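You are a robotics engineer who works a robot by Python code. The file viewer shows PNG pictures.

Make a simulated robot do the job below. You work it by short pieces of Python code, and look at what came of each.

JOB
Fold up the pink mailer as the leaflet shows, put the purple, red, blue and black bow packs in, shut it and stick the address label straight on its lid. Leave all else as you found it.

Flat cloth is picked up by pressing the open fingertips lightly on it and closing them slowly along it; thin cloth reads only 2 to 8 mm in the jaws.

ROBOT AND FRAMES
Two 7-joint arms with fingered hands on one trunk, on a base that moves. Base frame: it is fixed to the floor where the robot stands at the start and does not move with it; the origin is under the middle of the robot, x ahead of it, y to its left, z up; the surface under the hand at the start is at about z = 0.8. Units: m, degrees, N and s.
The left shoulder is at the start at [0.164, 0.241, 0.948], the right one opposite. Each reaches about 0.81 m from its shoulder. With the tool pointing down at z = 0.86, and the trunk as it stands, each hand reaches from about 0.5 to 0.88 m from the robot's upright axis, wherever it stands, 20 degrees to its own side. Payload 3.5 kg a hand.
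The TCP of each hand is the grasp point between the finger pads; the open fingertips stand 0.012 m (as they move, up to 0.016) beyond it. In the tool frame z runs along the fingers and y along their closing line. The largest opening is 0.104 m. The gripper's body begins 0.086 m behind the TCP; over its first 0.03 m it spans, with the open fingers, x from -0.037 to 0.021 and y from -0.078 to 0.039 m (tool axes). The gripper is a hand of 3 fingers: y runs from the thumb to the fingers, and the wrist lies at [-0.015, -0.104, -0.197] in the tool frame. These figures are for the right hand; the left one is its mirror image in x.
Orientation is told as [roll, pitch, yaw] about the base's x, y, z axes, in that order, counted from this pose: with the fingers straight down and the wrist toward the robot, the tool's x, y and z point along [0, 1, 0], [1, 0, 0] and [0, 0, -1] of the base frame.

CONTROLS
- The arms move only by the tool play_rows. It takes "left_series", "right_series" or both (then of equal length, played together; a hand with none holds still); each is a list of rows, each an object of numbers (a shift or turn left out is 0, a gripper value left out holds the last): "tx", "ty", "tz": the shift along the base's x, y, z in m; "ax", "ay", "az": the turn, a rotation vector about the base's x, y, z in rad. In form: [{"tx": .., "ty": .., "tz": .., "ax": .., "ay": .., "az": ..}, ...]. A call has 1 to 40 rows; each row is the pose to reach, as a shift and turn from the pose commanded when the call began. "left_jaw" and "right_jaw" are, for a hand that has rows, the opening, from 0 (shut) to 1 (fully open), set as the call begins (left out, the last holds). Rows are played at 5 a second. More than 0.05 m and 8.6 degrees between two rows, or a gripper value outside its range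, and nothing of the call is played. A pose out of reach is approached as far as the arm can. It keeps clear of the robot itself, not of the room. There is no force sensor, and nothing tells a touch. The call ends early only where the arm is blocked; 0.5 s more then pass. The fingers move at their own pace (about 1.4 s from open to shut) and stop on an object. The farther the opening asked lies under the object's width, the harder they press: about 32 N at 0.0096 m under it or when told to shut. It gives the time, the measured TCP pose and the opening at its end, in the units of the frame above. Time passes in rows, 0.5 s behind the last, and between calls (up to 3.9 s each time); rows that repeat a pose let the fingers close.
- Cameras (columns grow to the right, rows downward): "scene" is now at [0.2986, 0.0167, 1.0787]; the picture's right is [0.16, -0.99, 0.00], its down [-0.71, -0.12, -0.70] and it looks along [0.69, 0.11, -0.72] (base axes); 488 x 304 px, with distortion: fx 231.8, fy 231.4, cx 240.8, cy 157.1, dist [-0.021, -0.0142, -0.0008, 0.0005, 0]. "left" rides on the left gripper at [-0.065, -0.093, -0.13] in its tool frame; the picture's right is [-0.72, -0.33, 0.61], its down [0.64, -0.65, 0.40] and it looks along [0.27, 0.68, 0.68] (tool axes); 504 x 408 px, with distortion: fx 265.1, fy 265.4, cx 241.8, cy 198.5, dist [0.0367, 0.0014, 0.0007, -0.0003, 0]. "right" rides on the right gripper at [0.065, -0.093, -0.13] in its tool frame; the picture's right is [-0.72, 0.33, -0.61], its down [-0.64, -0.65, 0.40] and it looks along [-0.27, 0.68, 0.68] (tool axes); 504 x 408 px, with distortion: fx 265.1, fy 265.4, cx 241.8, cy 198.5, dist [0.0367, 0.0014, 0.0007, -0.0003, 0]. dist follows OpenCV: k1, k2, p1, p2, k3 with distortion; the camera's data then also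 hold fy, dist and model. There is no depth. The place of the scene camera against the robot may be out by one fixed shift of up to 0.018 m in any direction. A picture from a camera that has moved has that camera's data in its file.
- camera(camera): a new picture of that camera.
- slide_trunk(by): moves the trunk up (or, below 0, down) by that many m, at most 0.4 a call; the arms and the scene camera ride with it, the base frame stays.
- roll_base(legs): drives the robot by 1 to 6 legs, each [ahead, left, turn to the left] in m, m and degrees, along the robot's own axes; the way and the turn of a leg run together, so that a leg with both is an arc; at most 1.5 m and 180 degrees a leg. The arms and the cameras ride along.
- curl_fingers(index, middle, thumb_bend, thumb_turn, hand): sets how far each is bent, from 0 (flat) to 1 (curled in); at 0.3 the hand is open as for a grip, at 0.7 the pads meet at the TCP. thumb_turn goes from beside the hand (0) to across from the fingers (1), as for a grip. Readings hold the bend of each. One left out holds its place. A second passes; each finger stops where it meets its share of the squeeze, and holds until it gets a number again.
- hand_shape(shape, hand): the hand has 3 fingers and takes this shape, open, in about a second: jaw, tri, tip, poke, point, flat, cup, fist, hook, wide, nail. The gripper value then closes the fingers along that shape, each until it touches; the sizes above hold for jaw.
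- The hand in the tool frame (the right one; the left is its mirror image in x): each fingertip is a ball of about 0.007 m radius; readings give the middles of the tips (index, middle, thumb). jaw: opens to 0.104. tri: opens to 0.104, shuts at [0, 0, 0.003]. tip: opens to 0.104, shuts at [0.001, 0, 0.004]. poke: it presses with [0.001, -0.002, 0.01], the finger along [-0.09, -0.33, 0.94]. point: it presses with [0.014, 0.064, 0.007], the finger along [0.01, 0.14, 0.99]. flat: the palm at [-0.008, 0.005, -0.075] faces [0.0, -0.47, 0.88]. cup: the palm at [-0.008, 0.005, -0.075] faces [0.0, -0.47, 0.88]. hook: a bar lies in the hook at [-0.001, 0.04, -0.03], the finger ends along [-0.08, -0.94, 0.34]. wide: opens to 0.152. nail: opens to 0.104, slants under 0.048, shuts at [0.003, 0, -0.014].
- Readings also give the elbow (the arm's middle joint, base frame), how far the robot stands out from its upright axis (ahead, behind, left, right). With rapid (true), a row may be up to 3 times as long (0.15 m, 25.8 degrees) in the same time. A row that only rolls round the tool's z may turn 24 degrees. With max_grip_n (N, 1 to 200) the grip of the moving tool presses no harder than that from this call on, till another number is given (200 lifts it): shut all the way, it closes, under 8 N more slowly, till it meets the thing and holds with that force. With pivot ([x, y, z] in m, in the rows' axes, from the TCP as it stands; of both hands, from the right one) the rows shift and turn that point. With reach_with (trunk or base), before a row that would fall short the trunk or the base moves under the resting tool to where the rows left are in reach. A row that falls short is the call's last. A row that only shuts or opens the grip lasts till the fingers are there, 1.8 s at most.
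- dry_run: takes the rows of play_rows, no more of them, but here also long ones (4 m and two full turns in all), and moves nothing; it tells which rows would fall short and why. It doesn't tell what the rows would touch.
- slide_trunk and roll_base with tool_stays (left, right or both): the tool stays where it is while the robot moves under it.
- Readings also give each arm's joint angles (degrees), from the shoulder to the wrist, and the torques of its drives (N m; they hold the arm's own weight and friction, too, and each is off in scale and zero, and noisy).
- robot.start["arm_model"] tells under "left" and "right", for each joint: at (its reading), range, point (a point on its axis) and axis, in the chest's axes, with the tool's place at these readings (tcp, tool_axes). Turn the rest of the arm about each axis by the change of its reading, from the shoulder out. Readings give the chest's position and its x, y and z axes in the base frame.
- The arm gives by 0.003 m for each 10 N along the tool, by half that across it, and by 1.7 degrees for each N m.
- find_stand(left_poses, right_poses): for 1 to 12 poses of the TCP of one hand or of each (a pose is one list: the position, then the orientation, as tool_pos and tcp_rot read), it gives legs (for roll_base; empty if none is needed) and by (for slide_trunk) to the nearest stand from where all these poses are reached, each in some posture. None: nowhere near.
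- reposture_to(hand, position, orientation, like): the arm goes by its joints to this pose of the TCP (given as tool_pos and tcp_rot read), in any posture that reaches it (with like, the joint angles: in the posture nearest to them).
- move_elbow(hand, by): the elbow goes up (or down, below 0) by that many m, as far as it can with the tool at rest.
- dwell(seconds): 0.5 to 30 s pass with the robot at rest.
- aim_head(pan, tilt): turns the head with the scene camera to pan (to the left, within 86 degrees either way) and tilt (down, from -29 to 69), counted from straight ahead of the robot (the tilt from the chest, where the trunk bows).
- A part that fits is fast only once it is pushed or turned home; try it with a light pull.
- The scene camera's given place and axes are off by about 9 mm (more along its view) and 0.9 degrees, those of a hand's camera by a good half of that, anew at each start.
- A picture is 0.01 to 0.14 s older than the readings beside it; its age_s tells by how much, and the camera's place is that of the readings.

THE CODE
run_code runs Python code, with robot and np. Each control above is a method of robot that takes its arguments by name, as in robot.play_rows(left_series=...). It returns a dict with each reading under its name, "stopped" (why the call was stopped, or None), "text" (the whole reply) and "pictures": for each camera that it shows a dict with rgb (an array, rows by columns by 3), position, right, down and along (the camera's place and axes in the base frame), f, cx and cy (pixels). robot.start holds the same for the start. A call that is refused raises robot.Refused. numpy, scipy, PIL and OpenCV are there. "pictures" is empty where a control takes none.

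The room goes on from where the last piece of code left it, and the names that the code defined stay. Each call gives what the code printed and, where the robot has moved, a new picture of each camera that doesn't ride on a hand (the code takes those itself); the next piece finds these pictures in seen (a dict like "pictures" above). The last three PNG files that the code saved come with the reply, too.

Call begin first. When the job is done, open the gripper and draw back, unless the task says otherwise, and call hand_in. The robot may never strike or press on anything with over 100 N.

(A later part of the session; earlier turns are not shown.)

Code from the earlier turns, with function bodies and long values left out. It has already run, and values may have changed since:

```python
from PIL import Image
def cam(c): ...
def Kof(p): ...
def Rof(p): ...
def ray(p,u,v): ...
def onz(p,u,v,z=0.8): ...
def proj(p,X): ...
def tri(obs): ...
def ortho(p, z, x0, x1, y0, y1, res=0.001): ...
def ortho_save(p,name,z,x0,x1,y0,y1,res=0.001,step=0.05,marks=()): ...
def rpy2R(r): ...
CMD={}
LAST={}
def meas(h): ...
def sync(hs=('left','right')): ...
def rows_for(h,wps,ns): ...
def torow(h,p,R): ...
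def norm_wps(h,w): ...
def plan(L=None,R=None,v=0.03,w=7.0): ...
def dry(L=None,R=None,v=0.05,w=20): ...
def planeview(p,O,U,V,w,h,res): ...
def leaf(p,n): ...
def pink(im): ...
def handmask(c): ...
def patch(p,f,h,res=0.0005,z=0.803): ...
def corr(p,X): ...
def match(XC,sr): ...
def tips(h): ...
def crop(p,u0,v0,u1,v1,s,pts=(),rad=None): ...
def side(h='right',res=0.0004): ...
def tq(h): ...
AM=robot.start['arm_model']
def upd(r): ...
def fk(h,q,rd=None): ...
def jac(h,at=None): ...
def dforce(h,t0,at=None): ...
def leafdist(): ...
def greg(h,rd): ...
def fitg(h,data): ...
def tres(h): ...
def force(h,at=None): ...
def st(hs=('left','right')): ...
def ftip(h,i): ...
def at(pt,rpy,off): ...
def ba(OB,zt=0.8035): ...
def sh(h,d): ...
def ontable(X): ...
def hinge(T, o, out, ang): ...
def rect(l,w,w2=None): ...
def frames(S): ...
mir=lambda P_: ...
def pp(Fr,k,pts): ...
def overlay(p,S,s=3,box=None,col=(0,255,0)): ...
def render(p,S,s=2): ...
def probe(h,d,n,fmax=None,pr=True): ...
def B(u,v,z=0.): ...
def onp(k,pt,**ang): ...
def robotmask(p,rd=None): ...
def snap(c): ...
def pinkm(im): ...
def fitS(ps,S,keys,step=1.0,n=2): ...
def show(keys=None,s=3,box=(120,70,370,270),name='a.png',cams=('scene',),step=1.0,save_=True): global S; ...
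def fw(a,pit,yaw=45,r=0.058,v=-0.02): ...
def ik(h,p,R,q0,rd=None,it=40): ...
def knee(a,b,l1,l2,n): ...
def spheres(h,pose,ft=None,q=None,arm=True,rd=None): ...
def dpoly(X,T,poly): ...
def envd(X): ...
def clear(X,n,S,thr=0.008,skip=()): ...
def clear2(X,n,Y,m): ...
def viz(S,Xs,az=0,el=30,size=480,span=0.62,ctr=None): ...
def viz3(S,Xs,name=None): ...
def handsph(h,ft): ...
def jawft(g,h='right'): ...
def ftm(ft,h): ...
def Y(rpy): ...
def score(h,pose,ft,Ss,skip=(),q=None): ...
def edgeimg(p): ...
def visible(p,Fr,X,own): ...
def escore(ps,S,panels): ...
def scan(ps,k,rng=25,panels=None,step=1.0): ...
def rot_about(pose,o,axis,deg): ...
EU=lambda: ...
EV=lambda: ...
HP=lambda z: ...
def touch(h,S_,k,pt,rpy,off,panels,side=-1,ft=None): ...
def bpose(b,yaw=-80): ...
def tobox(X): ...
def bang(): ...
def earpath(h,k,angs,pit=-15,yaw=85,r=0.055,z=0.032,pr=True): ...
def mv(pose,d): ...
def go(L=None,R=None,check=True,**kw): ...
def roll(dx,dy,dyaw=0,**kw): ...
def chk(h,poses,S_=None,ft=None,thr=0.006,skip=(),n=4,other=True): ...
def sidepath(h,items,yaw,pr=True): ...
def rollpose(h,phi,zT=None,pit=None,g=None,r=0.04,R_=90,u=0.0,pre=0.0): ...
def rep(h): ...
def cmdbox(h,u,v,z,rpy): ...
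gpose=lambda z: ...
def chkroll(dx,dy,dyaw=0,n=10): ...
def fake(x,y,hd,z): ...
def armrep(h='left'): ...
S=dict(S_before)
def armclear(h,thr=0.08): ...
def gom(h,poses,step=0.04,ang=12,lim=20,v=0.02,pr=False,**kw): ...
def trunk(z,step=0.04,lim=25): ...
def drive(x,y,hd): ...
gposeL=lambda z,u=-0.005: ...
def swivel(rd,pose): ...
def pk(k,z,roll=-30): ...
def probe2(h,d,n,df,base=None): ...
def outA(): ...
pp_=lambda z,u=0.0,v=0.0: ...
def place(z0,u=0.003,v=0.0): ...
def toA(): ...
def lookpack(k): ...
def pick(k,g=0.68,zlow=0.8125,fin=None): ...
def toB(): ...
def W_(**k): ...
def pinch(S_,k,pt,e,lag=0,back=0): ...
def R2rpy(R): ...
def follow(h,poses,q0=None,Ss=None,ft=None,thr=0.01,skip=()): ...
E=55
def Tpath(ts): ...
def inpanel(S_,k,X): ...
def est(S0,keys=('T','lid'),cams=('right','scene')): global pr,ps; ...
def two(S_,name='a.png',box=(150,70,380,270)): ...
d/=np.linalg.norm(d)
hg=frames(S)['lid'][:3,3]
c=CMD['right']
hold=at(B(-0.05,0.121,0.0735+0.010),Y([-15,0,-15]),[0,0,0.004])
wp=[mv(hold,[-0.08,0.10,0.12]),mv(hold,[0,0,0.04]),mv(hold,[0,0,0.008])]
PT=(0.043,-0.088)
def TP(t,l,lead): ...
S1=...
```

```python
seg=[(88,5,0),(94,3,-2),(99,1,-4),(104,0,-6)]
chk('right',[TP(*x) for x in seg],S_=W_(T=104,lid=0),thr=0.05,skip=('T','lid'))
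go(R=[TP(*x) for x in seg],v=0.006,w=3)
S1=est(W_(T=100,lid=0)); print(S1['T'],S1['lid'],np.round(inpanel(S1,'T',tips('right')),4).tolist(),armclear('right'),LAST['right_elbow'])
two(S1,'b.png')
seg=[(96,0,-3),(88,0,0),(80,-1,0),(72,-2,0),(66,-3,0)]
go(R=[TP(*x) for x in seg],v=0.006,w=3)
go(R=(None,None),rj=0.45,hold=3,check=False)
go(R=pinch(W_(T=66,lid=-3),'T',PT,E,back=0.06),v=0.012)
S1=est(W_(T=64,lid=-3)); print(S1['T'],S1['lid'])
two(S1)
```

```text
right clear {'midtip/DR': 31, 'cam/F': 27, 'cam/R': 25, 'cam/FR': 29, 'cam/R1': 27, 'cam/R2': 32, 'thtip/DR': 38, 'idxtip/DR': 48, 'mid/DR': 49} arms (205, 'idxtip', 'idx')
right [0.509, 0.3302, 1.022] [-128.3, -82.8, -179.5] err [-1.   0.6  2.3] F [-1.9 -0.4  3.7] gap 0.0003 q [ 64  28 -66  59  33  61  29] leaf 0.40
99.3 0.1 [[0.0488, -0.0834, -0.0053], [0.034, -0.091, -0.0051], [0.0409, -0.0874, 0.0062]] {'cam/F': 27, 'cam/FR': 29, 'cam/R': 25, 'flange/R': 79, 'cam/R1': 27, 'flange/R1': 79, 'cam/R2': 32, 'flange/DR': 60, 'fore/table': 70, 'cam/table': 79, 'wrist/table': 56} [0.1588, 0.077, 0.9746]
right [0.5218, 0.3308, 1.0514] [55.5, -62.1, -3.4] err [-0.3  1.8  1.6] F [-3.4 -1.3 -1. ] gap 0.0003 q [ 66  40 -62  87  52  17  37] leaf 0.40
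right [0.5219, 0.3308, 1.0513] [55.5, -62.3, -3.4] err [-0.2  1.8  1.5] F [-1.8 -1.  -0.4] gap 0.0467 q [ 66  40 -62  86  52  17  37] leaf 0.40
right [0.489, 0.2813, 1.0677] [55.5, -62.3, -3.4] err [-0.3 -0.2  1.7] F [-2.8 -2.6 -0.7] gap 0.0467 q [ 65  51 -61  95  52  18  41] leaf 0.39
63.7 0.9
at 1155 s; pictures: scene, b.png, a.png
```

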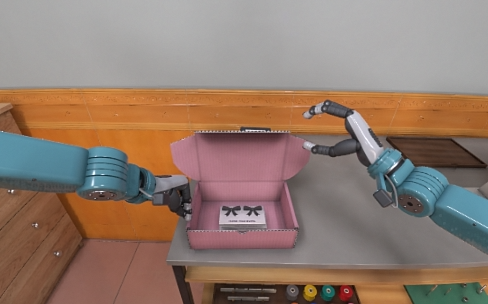

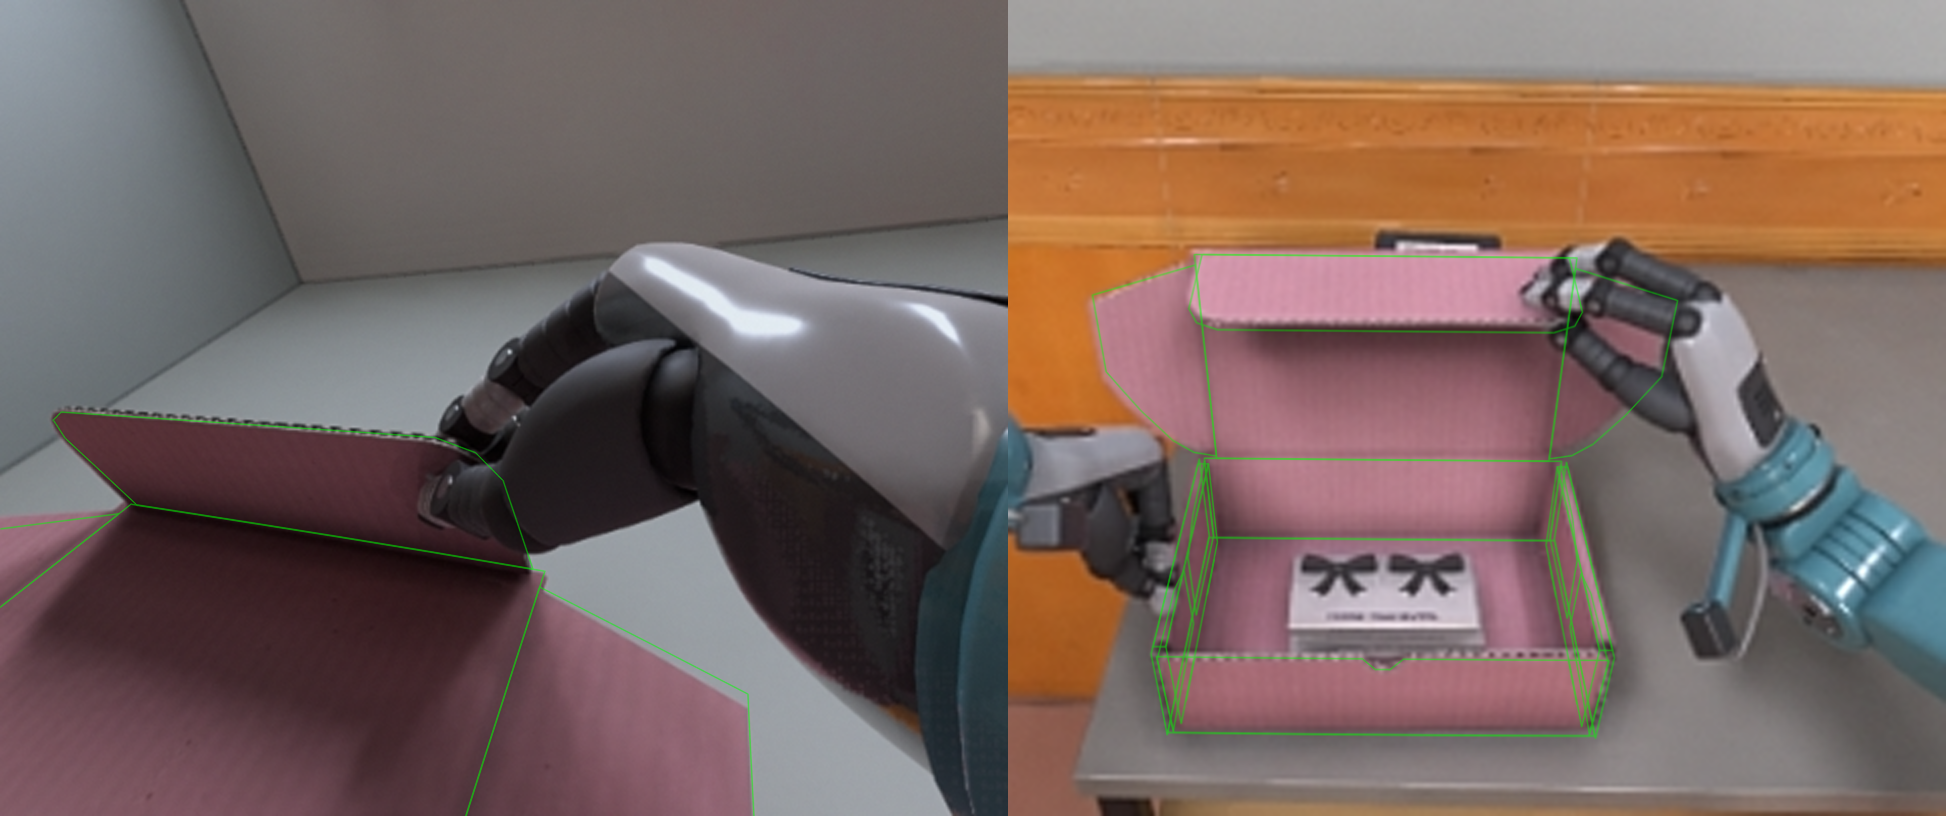

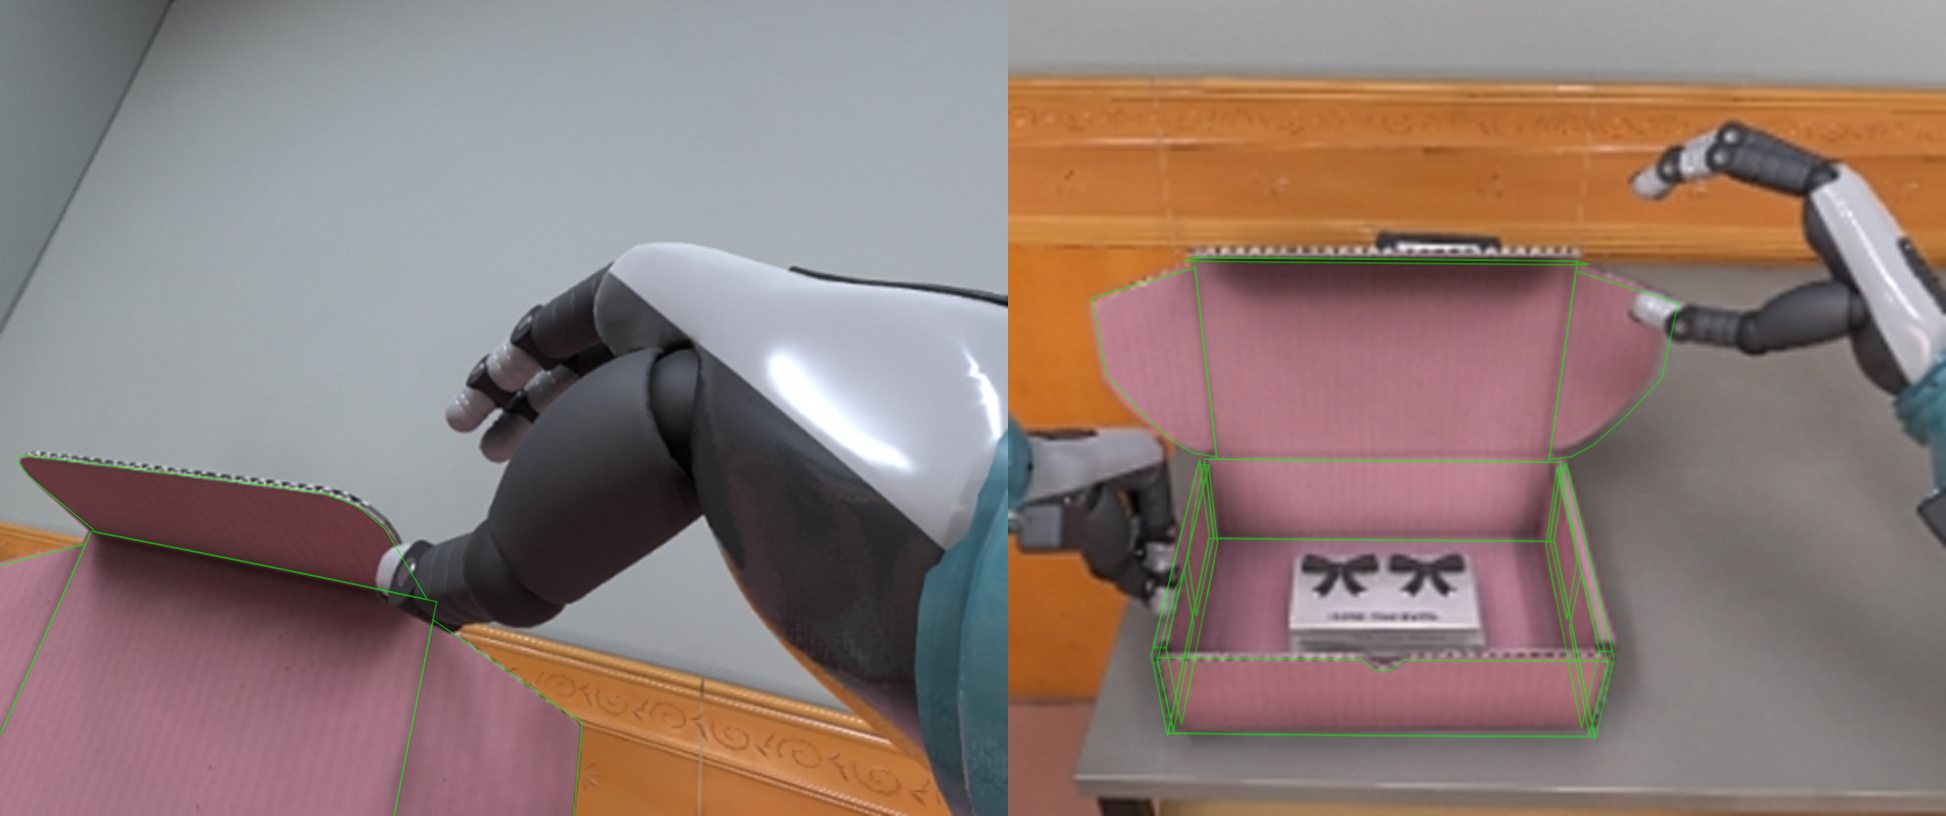

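```python
S.update(T=62,lid=0.9)
PD=(0.046,0.105)
for e in(-15,-35):
    print('e',e)
    Ss=[W_(DR=t) for t in(0,25,50,75,103)]
    ps_=[pinch(s,'DR',PD,e,lag=l) for s,l in zip(Ss,(0,-15,-8,5,15))]
    Xs=follow('right',ps_,Ss=Ss,ft=jawft(0.03),thr=0.03,skip=('DR',))
    print(dry(R=ps_,v=0.15,w=25)[:400])
for rpy in([0,0,-90],[0,-20,-90],[20,0,-90],[-20,0,-90]):
    hl=at(B(-0.04,0.1205,0.0735-0.018),Y(rpy),[0,0,0.002])
    X=follow('left',[hl],ft=jawft(0.1,'left'),thr=0.02,skip=('L','L1','L2','FL'))
    print(clear2(*spheres('left',hl,jawft(0.1,'left'))[:2],*spheres('right',ps_[-1],jawft(0.03))[:2]))
```

```text
e -15
[0.547 0.257 0.981] [75.   0.1 -2.9] q [  99   39 -114   60   25   33  148] e0.0 {}
[0.527 0.263 0.981] [ 74.9   0.1 -42.9] q [ 65  46 -66 104  -2 -43 153] e0.0 {}
[0.511 0.276 0.981] [ 74.9   0.1 -60.9] q [ 64  36 -67 110 -13 -74 158] e0.0 {}
[0.503 0.295 0.981] [ 74.9   0.  -72.9] q [ 64  26 -69 107 -19 -92 160] e0.4 {}
[0.503 0.317 0.981] [ 74.9   0.  -90.9] q [  67    9  -71   90  -25 -110  163] e0.0 {}
every row is in reach
e -35
[0.547 0.257 0.982] [55.   0.1 -2.9] q [ 122   30 -147   67   40   27  142] e0.2 {}
[0.527 0.263 0.982] [ 54.9   0.1 -42.9] q [ 112   43 -116  104   24  -47  159] e0.0 {}
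[0.511 0.276 0.982] [ 54.9   0.1 -60.9] q [ 111   34 -113  108   27  -75  171] e0.0 {}
[0.503 0.295 0.982] [ 54.9   0.  -72.9] q [ 102   26 -102  104   27  -95  172] e0.0 {}
[0.503 0.317 0.982] [ 54.9   0.  -90.9] q [  92   11  -90   88   23 -114  172] e0.0 {}
every row is in reach
[0.44  0.544 0.86 ] [  0.    0.  -92.9] q [-66 147  53  81 148 -41 -75] e27.6 {}
(134, 'palm', 'wrist')
[0.44  0.544 0.859] [  0.  -20.  -92.9] q [-66 147  41  77  11  45  68] e24.9 {}
(148, 'idx', 'wrist')
[0.44  0.544 0.859] [ 20.    0.  -92.9] q [-62 147  46  93 140 -20 -76] e0.0 {'idxtip/F': 17, 'idx/F': 17}
(127, 'palm', 'wrist')
[0.441 0.544 0.859] [-20.    0.  -92.9] q [-66 147  52  76 156 -54 -71] e72.0 {}
(150, 'palm', 'wrist')
at 1157 s; pictures: scene
```

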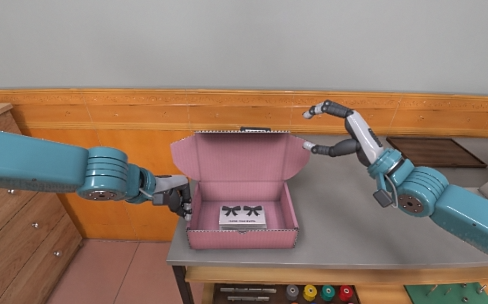

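```python
go(L=sh('left',[0,0,0.03]),v=0.01)
go(L=sh('left',[-0.02,0.04,0.05]),v=0.02,lj=0.4)
upd(robot.hand_shape(shape='jaw',hand='left')); sync(['left'])
go(L=(None,None),lj=0.35,check=False,hold=3)
rng=np.random.default_rng(0)
def iks(h,pose,n=40,top=4,zel=None):
    rg=np.array(AM[h]['range']); out=[]
    for i in range(n):
        q0=rg[:,0]+(rg[:,1]-rg[:,0])*(0.2+0.6*rng.random(7))
        q,e=ik(h,pose[0],pose[1],q0,it=60)
        if e<0.002:
            m=np.minimum(q-rg[:,0],rg[:,1]-q).min(); el=fk(h,q)[2][3]
            out.append((round(m),np.round(q).astype(int).tolist(),np.round(el,2).tolist()))
    out.sort(reverse=True); return out[:top]
for rpy in([0,0,-90],[0,-20,-90],[20,0,-90],[25,-15,-90]):
    hl=at(B(-0.04,0.1205,0.0735-0.018),Y(rpy),[0,0,0.002]); print(rpy)
    for o in iks('left',hl): print('  ',o)
```

```text
left [0.4296, 0.5465, 0.9138] [-15.1, 0.0, -17.9] err [-1.1  0.9  1.4] F [1.7 0.5 1.1] gap 0.0002 q [-52 144  46 106  72 -26  73] 
left [0.4106, 0.5859, 0.9619] [-15.1, 0.0, -17.9] err [-0.1  0.3 -0.5] F [0.1 1.5 2.1] gap 0.0415 q [-42 135  44 112  84 -29  60] 
left [0.4106, 0.5857, 0.962] [-15.1, 0.0, -17.9] err [0. 0. 0.] F [-0.7  2.4  3.4] gap 0.0367 q [-42 135  44 112  84 -29  60] 
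[0, 0, -90]
   (48, [85, 31, -79, 70, -72, 67, 121], [0.23, 0.81, 1.07])
   (40, [78, 29, -64, 70, 97, -75, -58], [0.22, 0.8, 1.04])
   (40, [77, 29, -63, 70, -84, 75, 122], [0.22, 0.8, 1.04])
   (38, [98, 31, -101, 70, 126, -57, -65], [0.24, 0.81, 1.12])
[0, -20, -90]
   (52, [79, 36, -76, 65, -50, 63, 101], [0.21, 0.83, 1.05])
   (50, [77, 35, -72, 65, -53, 65, 102], [0.21, 0.83, 1.04])
   (49, [75, 34, -68, 65, -57, 66, 103], [0.21, 0.82, 1.03])
   (49, [75, 34, -68, 65, -57, 66, 103], [0.21, 0.82, 1.03])
[20, 0, -90]
   (51, [92, 42, -94, 93, 97, -41, -53], [0.21, 0.86, 1.1])
   (51, [82, 42, -79, 93, 90, -50, -52], [0.2, 0.85, 1.06])
   (51, [78, 41, -74, 93, 87, -52, -52], [0.2, 0.85, 1.05])
   (51, [71, 39, -63, 93, 82, -59, -53], [0.19, 0.84, 1.02])
[25, -15, -90]
   (50, [82, 49, -87, 94, -67, 29, 107], [0.18, 0.88, 1.07])
   (50, [63, 45, -59, 94, -85, 43, 113], [0.16, 0.87, 1.01])
   (50, [58, 43, -53, 94, -88, 47, 114], [0.16, 0.87, 0.99])
   (50, [56, 42, -49, 94, -90, 50, 114], [0.15, 0.86, 0.98])
at 1165 s; pictures: scene
```

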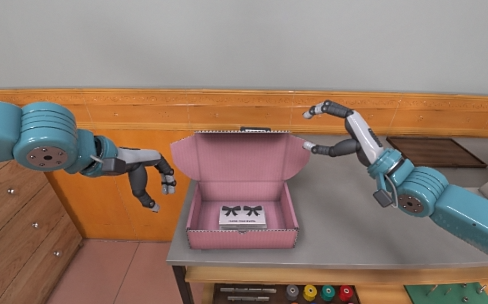

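```python
r=upd(robot.move_elbow(hand='left',by=-0.14)); sync(['left']); st(['left']); print(r['left_elbow'])
hl=at(B(-0.035,0.1205,0.0735-0.02),Y([18,0,-90]),[0,0,0.002])
wp=[(B(-0.09,0.20,0.18),Y([5,0,-50])),mv(hl,[-0.03,0.02,0.1]),mv(hl,[0,0,0.045])]
chk('left',wp+[hl],ft=jawft(0.35,'left'),thr=0.02)
gom('left',wp,lim=12)
Image.fromarray(overlay(snap('left'),S,2)).save('a.png')
```

```text
left [0.4121, 0.5848, 0.9602] [-15.1, 0.1, -17.9] err [0. 0. 0.] F [0.8 0.5 0.6] gap 0.0368 q [-66 126  76 112  77 -48  55] 
[0.1658, 0.9054, 1.1769]
left clear {'thtip/L': 12, 'midtip/L1': 14, 'idxtip/L1': 14, 'thtip/L1': 12, 'midtip/L2': 13, 'idxtip/L2': 13, 'midtip/FL': 17, 'idxtip/FL': 17, 'thtip/FL': 15, 'thtip/L2': 19} arms (216, 'mid', 'thtip')
left [0.4438, 0.5434, 0.9015] [18.1, -0.2, -93.0] err [-0.9  0.1 -0.9] F [-1.   1.2  2.3] gap 0.0368 q [-68 142  64  91 122 -34 -61] 
  elbow [0.2154, 0.8404, 1.1783] {}
at 1176 s; pictures: scene, a.png
```

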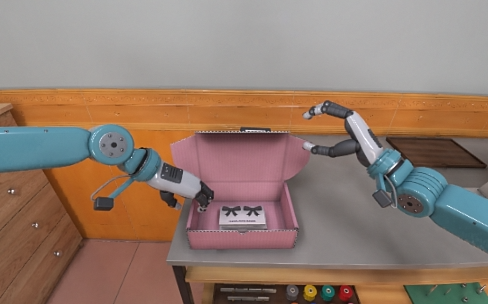

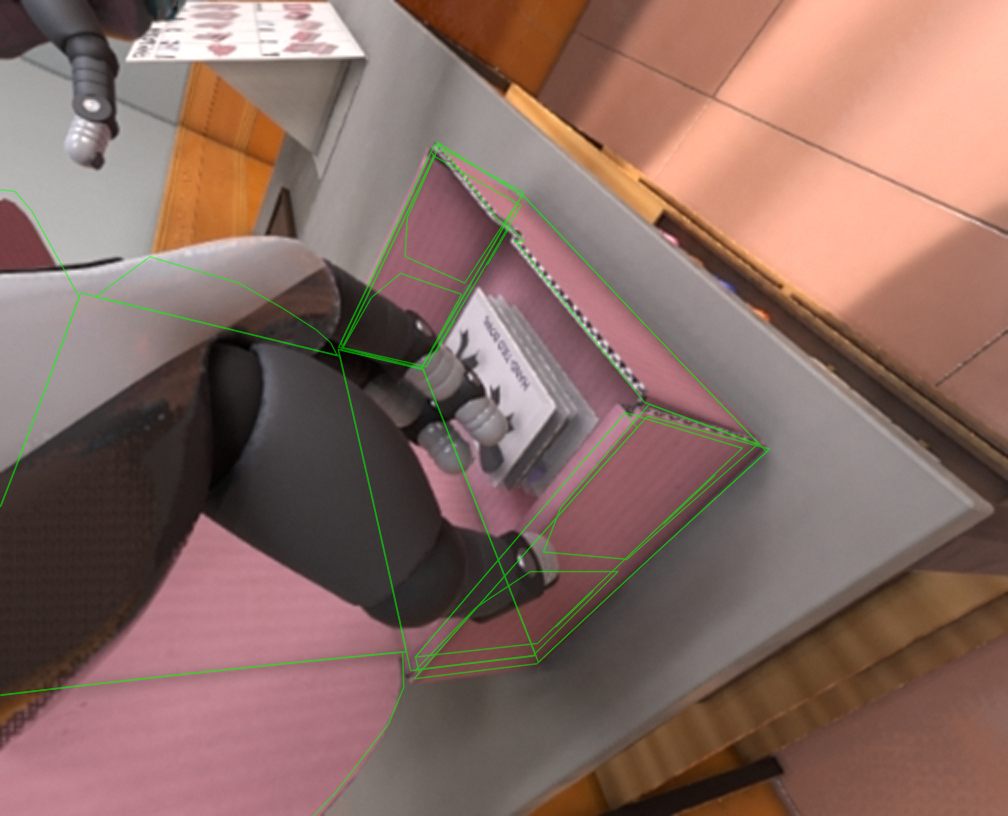

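```python
far=(B(-0.2,0.45,0.27),Y([10,0,-45]))
gom('left',[mv(hl,[-0.01,0.01,0.1]),(B(-0.10,0.25,0.22),Y([10,0,-60])),far])
print(iks('left',(far[0],rpy2R(far[1]))))
q,e=ik('left',far[0],rpy2R(far[1]),[50,60,-30,100,80,-60,-20]); print(np.round(q),e)
r=upd(robot.reposture_to(hand='left',position=far[0].tolist(),orientation=[float(x) for x in far[1]],like=[float(x) for x in q])); sync(['left']); st(['left']); print(r['stopped'],r['left_elbow'])
```

```text
left [0.2925, 0.8821, 1.0741] [10.1, -0.5, -48.0] err [-4.7  1.4  2.1] F [ 0.5 -0.1 -0.8] gap 0.0368 q [-12  82  57 109 105 -87 -31] 
  elbow [-0.0201, 0.9872, 1.1133] {}
[(35, [113, 96, -76, 109, 109, -80, -33], [-0.03, 0.99, 1.14]), (35, [61, 103, -32, 109, 117, -69, -37], [-0.05, 0.99, 1.19]), (35, [59, 104, -31, 109, 118, -68, -38], [-0.05, 0.99, 1.19]), (31, [-29, 84, 71, 109, 106, -84, -31], [-0.02, 0.99, 1.13])]
[ 45. 112. -25. 109. 127. -60. -43.] 1.8997405130775743e-05
left [0.2983, 0.8807, 1.0724] [9.9, 0.0, -48.0] err [0. 0. 0.] F [ 0.8 -0.5 -0.6] gap 0.0368 q [ 45 112 -25 108 127 -60 -44] 
None [-0.0636, 0.9729, 1.2363]
at 1189 s; pictures: scene
```

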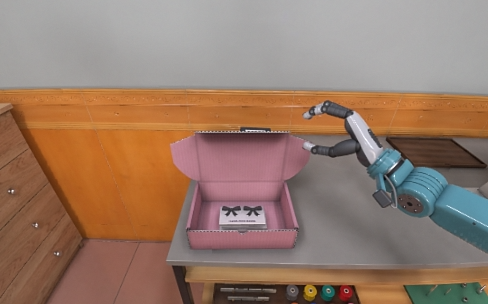

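```python
def repost(h,pose,seed,do=True,lim=40):
    R=rpy2R(pose[1]) if np.shape(pose[1])==(3,) else pose[1]
    q,e=ik(h,pose[0],R,seed,it=80); q0=np.array(LAST[h+'_joint angles']); worst={}
    o='left' if h=='right' else 'right'; Xo,no,_,_=spheres(o,meas(o)); m2=(999,)
    for t in np.linspace(0,1,15):
        qq=q0+(q-q0)*t; p_,R_=fk(h,qq)[:2]; X,n,_,_=spheres(h,(p_,R_),q=qq)
        for k,v in clear(X,n,S,0.1).items(): worst[k]=min(v,worst.get(k,999))
        m2=min(m2,clear2(X,n,Xo,no))
    print('q',np.round(q),'e',round(e,4),'elbow',np.round(fk(h,q)[2][3],3),dict(sorted(worst.items(),key=lambda x:x[1])[:4]),m2)
    if do and e<0.002 and min(worst.values(),default=99)>lim and m2[0]>lim:
        r=upd(robot.reposture_to(hand=h,position=[float(x) for x in pose[0]],orientation=[float(x) for x in R2rpy(R)],like=[float(x) for x in q])); sync([h]); st([h]); print(r['stopped'],r[h+'_elbow'])
repost('left',(B(-0.11,0.24,0.19),Y([15,0,-80])),[60,50,-45,100,85,-60,-45])
```

```text
q [ 68.  57. -38. 110.  93. -80. -40.] e 0.0 elbow [0.133 0.923 1.06 ] {} (337, 'idx', 'thtip')
left [0.3771, 0.6672, 0.9913] [15.1, 0.0, -83.0] err [0. 0. 0.] F [-0.3  0.2 -0.4] gap 0.0368 q [ 69  58 -39 110  93 -79 -41] 
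None [0.1318, 0.9284, 1.064]
at 1191 s; pictures: scene
```

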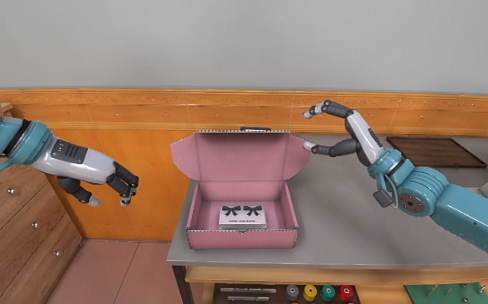

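```python
gom('left',[mv(hl,[-0.01,0.01,0.07]),mv(hl,[0,0,0.04]),hl],lim=10)
go(L=(None,None),lj=0.0,max_grip_n=22,hold=4,check=False)
go(L=sh('left',[0,0,-0.002]),check=False)
ED=-15
pre=pinch(S,'DR',PD,ED,back=0.065)
wp=[mv(CMD['right'],[-0.03,-0.07,0.0]),mv(pre,[-0.04,-0.04,0.03]),pre]
chk('right',wp+[pinch(S,'DR',PD,ED)],ft=jawft(0.45),thr=0.02)
gom('right',wp)
gom('right',[pinch(S,'DR',PD,ED,back=0.025)])
S1=est(S,keys=('lid','DR')); two(S); print(S1)
```

```text
left [0.4429, 0.5415, 0.8591] [18.0, -0.1, -92.5] err [-1.8 -1.8  1.7] F [-0.8  0.3  0.7] gap 0.0368 q [ 65  34 -52  89  78 -68 -55] 
  elbow [0.1905, 0.8258, 0.9957] {}
left [0.444, 0.5421, 0.859] [18.1, -0.2, -92.5] err [-0.7 -1.2  1.6] F [ 1.  -0.4  1.3] gap 0.0034 q [ 65  34 -52  90  77 -67 -55] 
left [0.444, 0.542, 0.8589] [18.1, -0.2, -92.5] err [-0.7 -1.3  3.5] F [-0.8  0.8  4.8] gap 0.0034 q [ 65  34 -52  89  77 -67 -55] 
right clear {} arms (244, 'thtip', 'mid')
right [0.5425, 0.1959, 0.9981] [75.1, -0.2, -2.8] err [-1.3  1.7  0.3] F [-0.5 -0.1  0.1] gap 0.0467 q [ 102   42 -118   54   23   43  152] leaf 0.29
  elbow [0.1652, 0.0086, 1.1297] {}
right [0.5444, 0.236, 0.9873] [75.1, -0.2, -2.8] err [-1.3  3.2 -0.2] F [-0.9 -0.6  0.1] gap 0.0467 q [ 100   41 -116   59   24   37  149] leaf 0.32
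  elbow [0.1695, 0.0193, 1.1253] {}
{'x': 0.4742, 'y': 0.4212, 'yaw': -2.9, 'F': 87.0, 'FL': 90.0, 'FR': 90.0, 'B': 89.0, 'lid': 1.0, 'DL': 0.0, 'BL': 90.0, 'BR': 90.0, 'R': 90.0, 'R1': 90.0, 'R2': 90.0, 'L': 90.0, 'L1': 90.0, 'L2': 90.0, 'T': 62.0, 'DR': -3.2}
at 1210 s; pictures: scene, a.png
```

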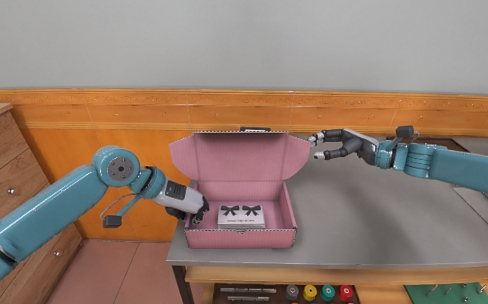

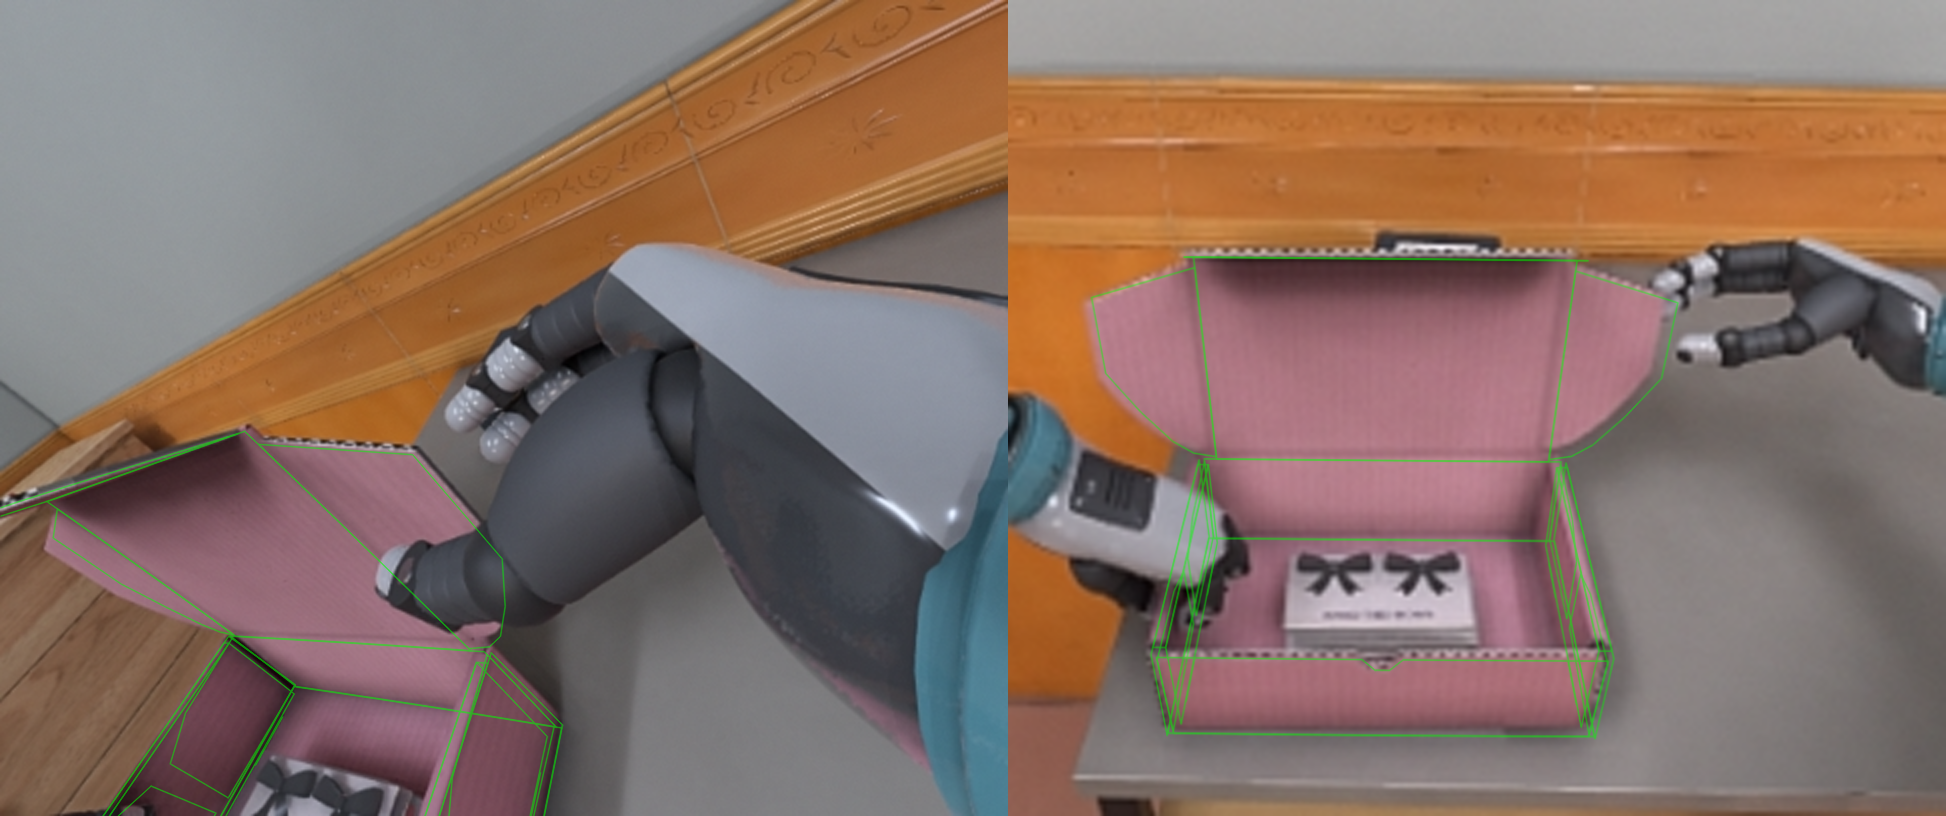

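```python
S.update(y=0.424,yaw=-2.6,lid=0.5)
go(R=pinch(S,'DR',PD,ED),v=0.01)
go(R=(None,None),rj=0.0,max_grip_n=30,hold=4,check=False)
def DP(t,l,lead,k='DR'): 
    return pinch(W_(**{k:t,'lid':l}),k,(PD[0],PD[1] if k=='DR' else -PD[1]),ED if k=='DR' else -ED,lag=-lead)
S1=dict(S)
for seg in([(8,3,6),(16,5,10),(24,6,12)],[(31,6,12),(38,6,11),(45,6,10)]):
    go(R=[DP(*x) for x in seg],v=0.006,w=3.5); st(['left'])
    S1=est(dict(S1,DR=seg[-1][0]-8,lid=seg[-1][1]),keys=('DR','lid','x','y','yaw')); print({k:S1[k] for k in('DR','lid','x','y','yaw')},np.round(inpanel(S1,'DR',tips('right')),4).tolist())
two(S1)
```

```text
right [0.5495, 0.2611, 0.981] [75.0, 0.4, -2.9] err [ 1.   1.1 -0. ] F [-0.1 -0.2  0.2] gap 0.0467 q [ 100   38 -115   60   25   33  149] leaf 0.34
right [0.5495, 0.2614, 0.9807] [75.1, 0.3, -2.9] err [ 1.   1.4 -0.3] F [-0.   0.2 -0.6] gap 0.0 q [ 100   38 -115   60   25   33  149] leaf 0.35
right [0.5187, 0.2639, 0.9793] [77.7, -4.3, -38.7] err [-0.2 -1.8  0.4] F [-7.7 -5.5  1.2] gap 0.0 q [ 45  38 -39 104   1 -33 127] leaf 0.42
left [0.4445, 0.5417, 0.8585] [18.0, -0.1, -92.7] err [-0.2 -1.6  3.1] F [-1.3  1.1  3.1] gap 0.003 q [ 65  34 -52  89  78 -68 -56] 
{'DR': 22.5, 'lid': 8.0, 'x': 0.4751, 'y': 0.4237, 'yaw': -4.4} [[0.0421, 0.1099, -0.011], [0.0459, 0.0941, -0.0121], [0.0427, 0.106, -0.0013]]
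right [0.5061, 0.2765, 0.9781] [79.1, -2.9, -57.8] err [1.  0.2 0.5] F [-2.3 -2.4  1.5] gap 0.0 q [ 37  22 -34 110 -24 -56 132] leaf 0.49
left [0.4445, 0.542, 0.8584] [18.0, -0.1, -92.7] err [-0.2 -1.3  3. ] F [-1.1  1.5  2.9] gap 0.0032 q [ 65  34 -52  89  78 -68 -56] 
{'DR': 44.2, 'lid': 8.3, 'x': 0.4752, 'y': 0.4235, 'yaw': -4.2} [[0.038, 0.1119, -0.0092], [0.0419, 0.0941, -0.01], [0.0378, 0.1054, 0.0015]]
at 1219 s; pictures: scene, a.png
```

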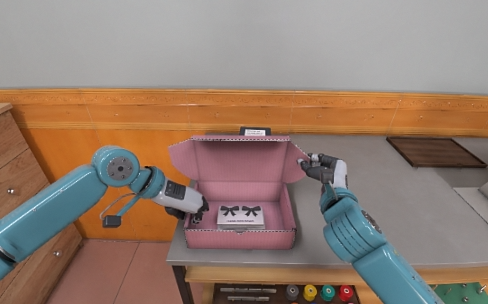

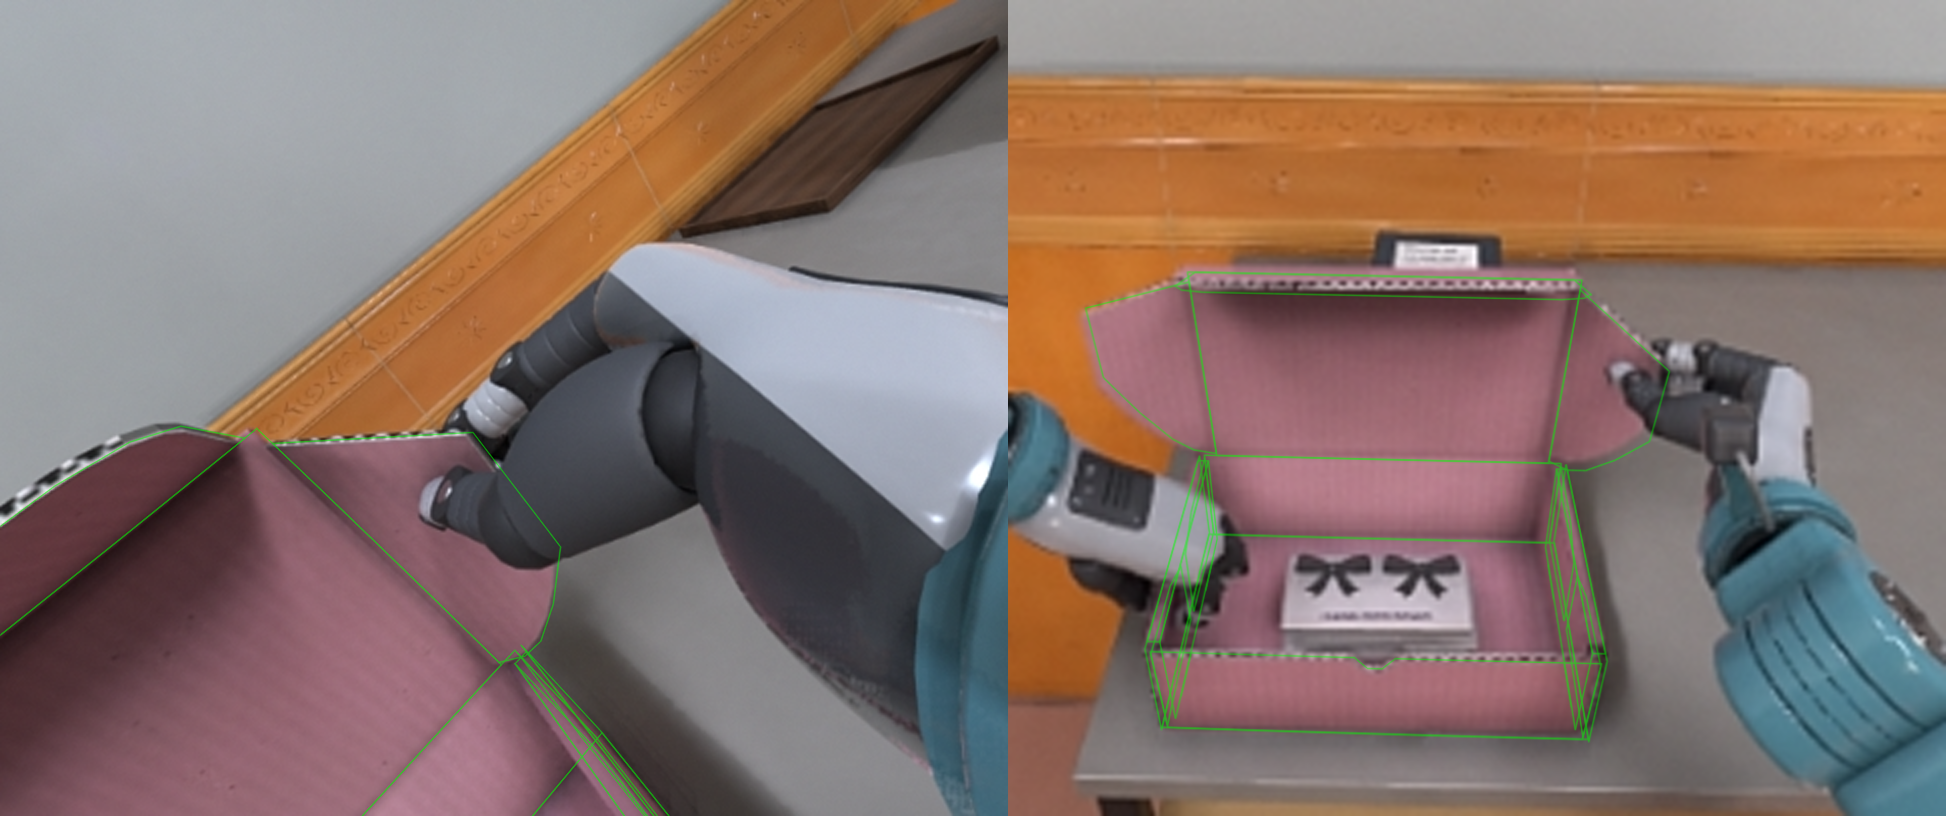

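```python
S.update(x=0.475,y=0.4238,yaw=-3.8)
PD=(0.041,0.105)
for seg in([(53,6,7),(61,5,3),(69,4,0),(77,4,-3)],[(85,3,-6),(93,3,-9),(100,2,-12),(106,2,-14)]):
    chk('right',[DP(*x) for x in seg],S_=W_(DR=seg[-1][0],lid=3),thr=0.02,skip=('DR',))
    go(R=[DP(*x) for x in seg],v=0.006,w=3.5); st(['left'])
    S1=est(dict(S1,DR=seg[-1][0]-3,lid=seg[-1][1]),keys=('DR','lid','x','y','yaw')); print({k:S1[k] for k in('DR','lid','x','y','yaw')},np.round(inpanel(S1,'DR',tips('right')),4).tolist(),armclear('right'))
two(S1)
```

```text
right clear {} arms (151, 'wrist', 'idx')
right [0.4997, 0.2994, 0.9794] [78.1, -1.2, -78.0] err [-0.6 -0.2  0.7] F [-0.8 -1.1  0.4] gap 0.0 q [ 40   6 -40 103 -46 -79 138] leaf 0.54
left [0.4457, 0.5433, 0.8579] [18.0, 0.0, -92.7] err [ 1.  -0.   2.5] F [-1.   2.7  3.1] gap 0.0025 q [ 65  34 -52  89  78 -68 -56] 
{'DR': 73.1, 'lid': 6.1, 'x': 0.4775, 'y': 0.4265, 'yaw': -1.7} [[0.0431, 0.1139, -0.0048], [0.0481, 0.0968, -0.0061], [0.0458, 0.108, 0.0058]] {}
right clear {} arms (81, 'wrist', 'palm')
right [0.5059, 0.3197, 0.9807] [76.4, 0.1, -95.9] err [ 0.1 -0.7  0.4] F [-2.1 -0.3  0.4] gap 0.0 q [  52   -5  -49   84  -52 -100  150] leaf 0.57
left [0.4458, 0.5436, 0.8579] [18.0, 0.0, -92.6] err [1.1 0.3 2.5] F [-0.7  3.3  3. ] gap 0.0025 q [ 65  34 -52  89  78 -68 -56] 
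{'DR': 96.8, 'lid': 4.2, 'x': 0.4807, 'y': 0.4254, 'yaw': 0.8} [[0.0464, 0.1154, -0.005], [0.0524, 0.0963, -0.0049], [0.0488, 0.1084, 0.006]] {}
at 1223 s; pictures: scene, a.png
```

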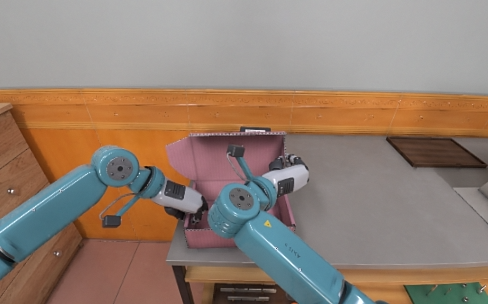

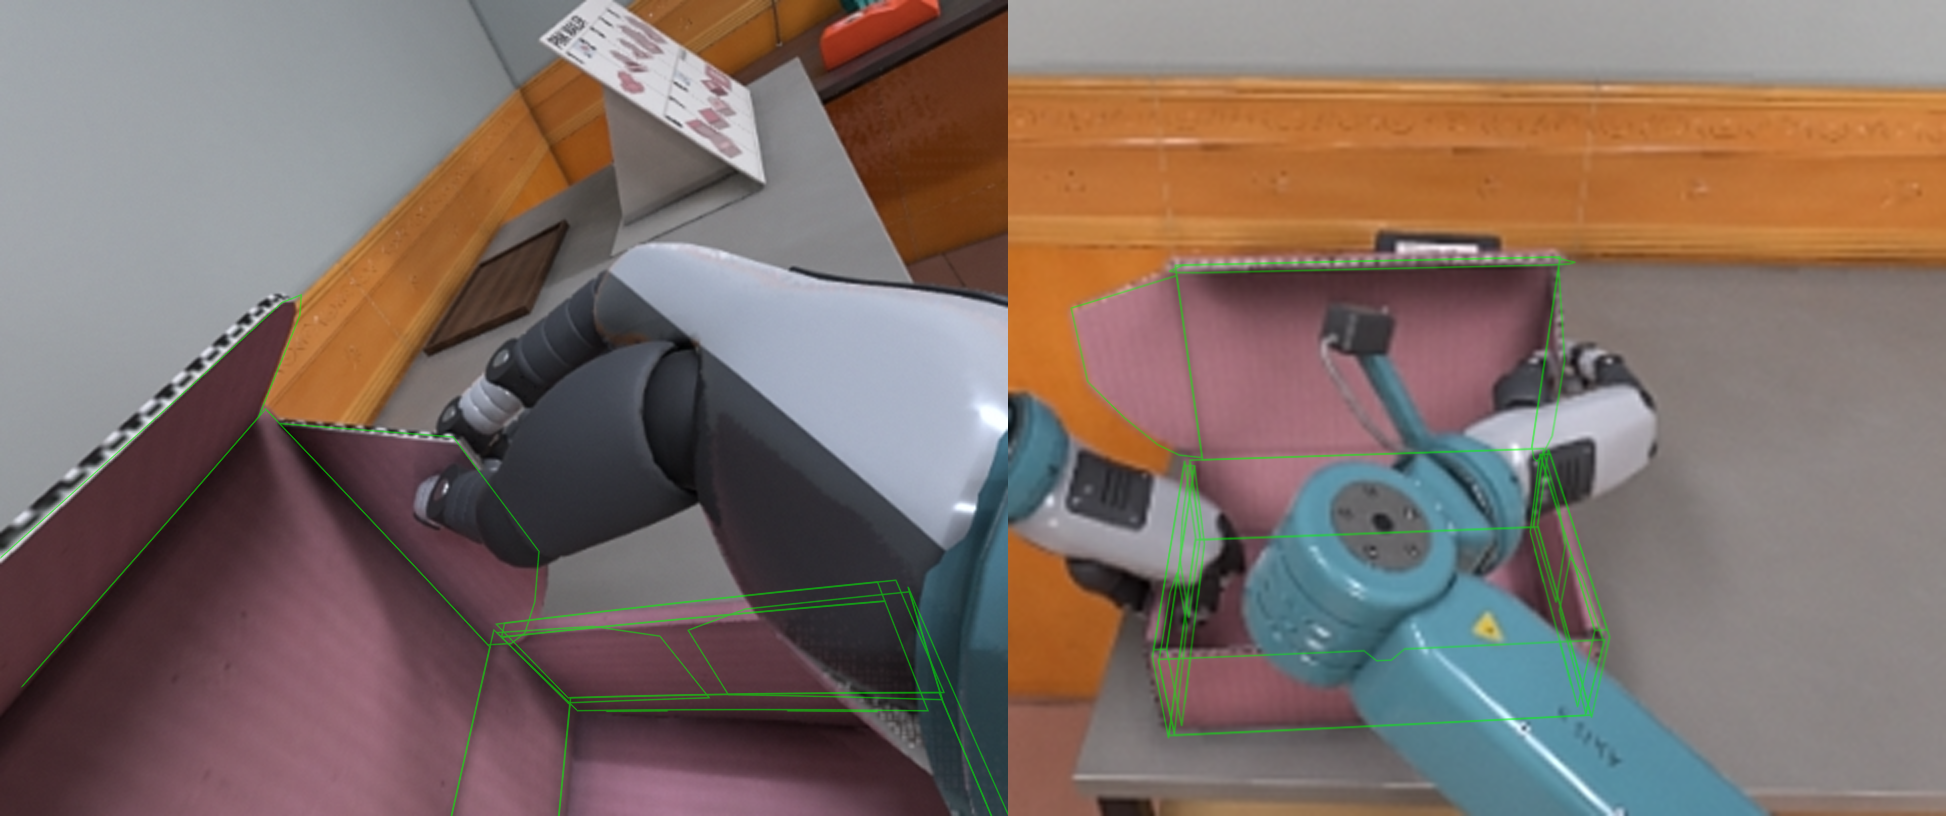

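```python
M=frames(S1)['DR']; nrm=M[:3,2]*np.cos(0.1)-M[:3,0]*np.sin(0.1)
c=CMD['right']
go(R=[mv(rot_about(c,c[0],[0,0,1],-2*i),nrm*0.0055*i) for i in(1,2)],v=0.004,w=3)
S1=est(dict(S1,DR=106),keys=('DR','lid','x','y','yaw')); print({k:S1[k] for k in('DR','lid','x','y','yaw')},np.round(inpanel(S1,'DR',tips('right')),4).tolist(),armclear('right'))
two(S1,'b.png')
S.update(x=0.478,y=0.426,yaw=-1.5); PD=(0.046,0.106)
go(R=[DP(*x) for x in[(100,3,-12),(92,3,-8),(84,3,-4),(76,3,0),(70,3,0)]],v=0.006,w=3.5)
go(R=(None,None),rj=0.45,hold=3,check=False)
go(R=pinch(W_(DR=70,lid=3),'DR',PD,ED,back=0.05),v=0.012)
gom('right',[(B(-0.06,-0.25,0.21),Y([70,0,-45]))])
S1=est(dict(S1,DR=70),keys=('DR','lid','x','y','yaw')); print(S1)
two(S1)
```

```text
right [0.5088, 0.3307, 0.9812] [76.3, -0.2, -100.0] err [ 0.7 -0.5  0.8] F [-1.9 -1.   0.7] gap 0.0 q [  58   -7  -54   76  -48 -106  155] leaf 0.58
{'DR': 104.7, 'lid': 4.5, 'x': 0.4827, 'y': 0.4255, 'yaw': 1.9} [[0.0485, 0.1162, -0.0017], [0.0535, 0.0977, -0.0019], [0.0515, 0.1092, 0.0091]] {'cam/T': 73}
right [0.5065, 0.2976, 0.981] [77.0, -0.9, -71.8] err [-0.2  1.3  0.6] F [-3.1  0.3 -0.8] gap 0.0 q [ 52  20 -54 106 -30 -84 149] leaf 0.48
right [0.5066, 0.2974, 0.9807] [77.0, -0.8, -71.8] err [-0.1  1.1  0.3] F [-0.7  0.8 -0.5] gap 0.0472 q [ 52  20 -54 106 -30 -84 149] leaf 0.48
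right [0.4596, 0.2811, 0.9918] [77.0, -0.8, -71.8] err [-0.8  0.1  0.1] F [-0.7  0.6 -0.9] gap 0.0472 q [ 48  25 -54 118 -30 -90 146] leaf 0.47
right [0.4121, 0.1783, 1.0121] [69.9, -0.1, -46.6] err [0.6 0.6 0.1] F [-7.7 -2.5  1.3] gap 0.0471 q [ 41  69 -38 132  10 -50 143] leaf 0.45
  elbow [0.0033, -0.0694, 1.0384] {}
{'x': 0.4788, 'y': 0.4245, 'yaw': -1.8, 'F': 87.0, 'FL': 90.0, 'FR': 90.0, 'B': 89.0, 'lid': 3.6, 'DL': 0.0, 'BL': 90.0, 'BR': 90.0, 'R': 90.0, 'R1': 90.0, 'R2': 90.0, 'L': 90.0, 'L1': 90.0, 'L2': 90.0, 'T': 62.0, 'DR': 68.6}
at 1233 s; pictures: scene, b.png, a.png
```

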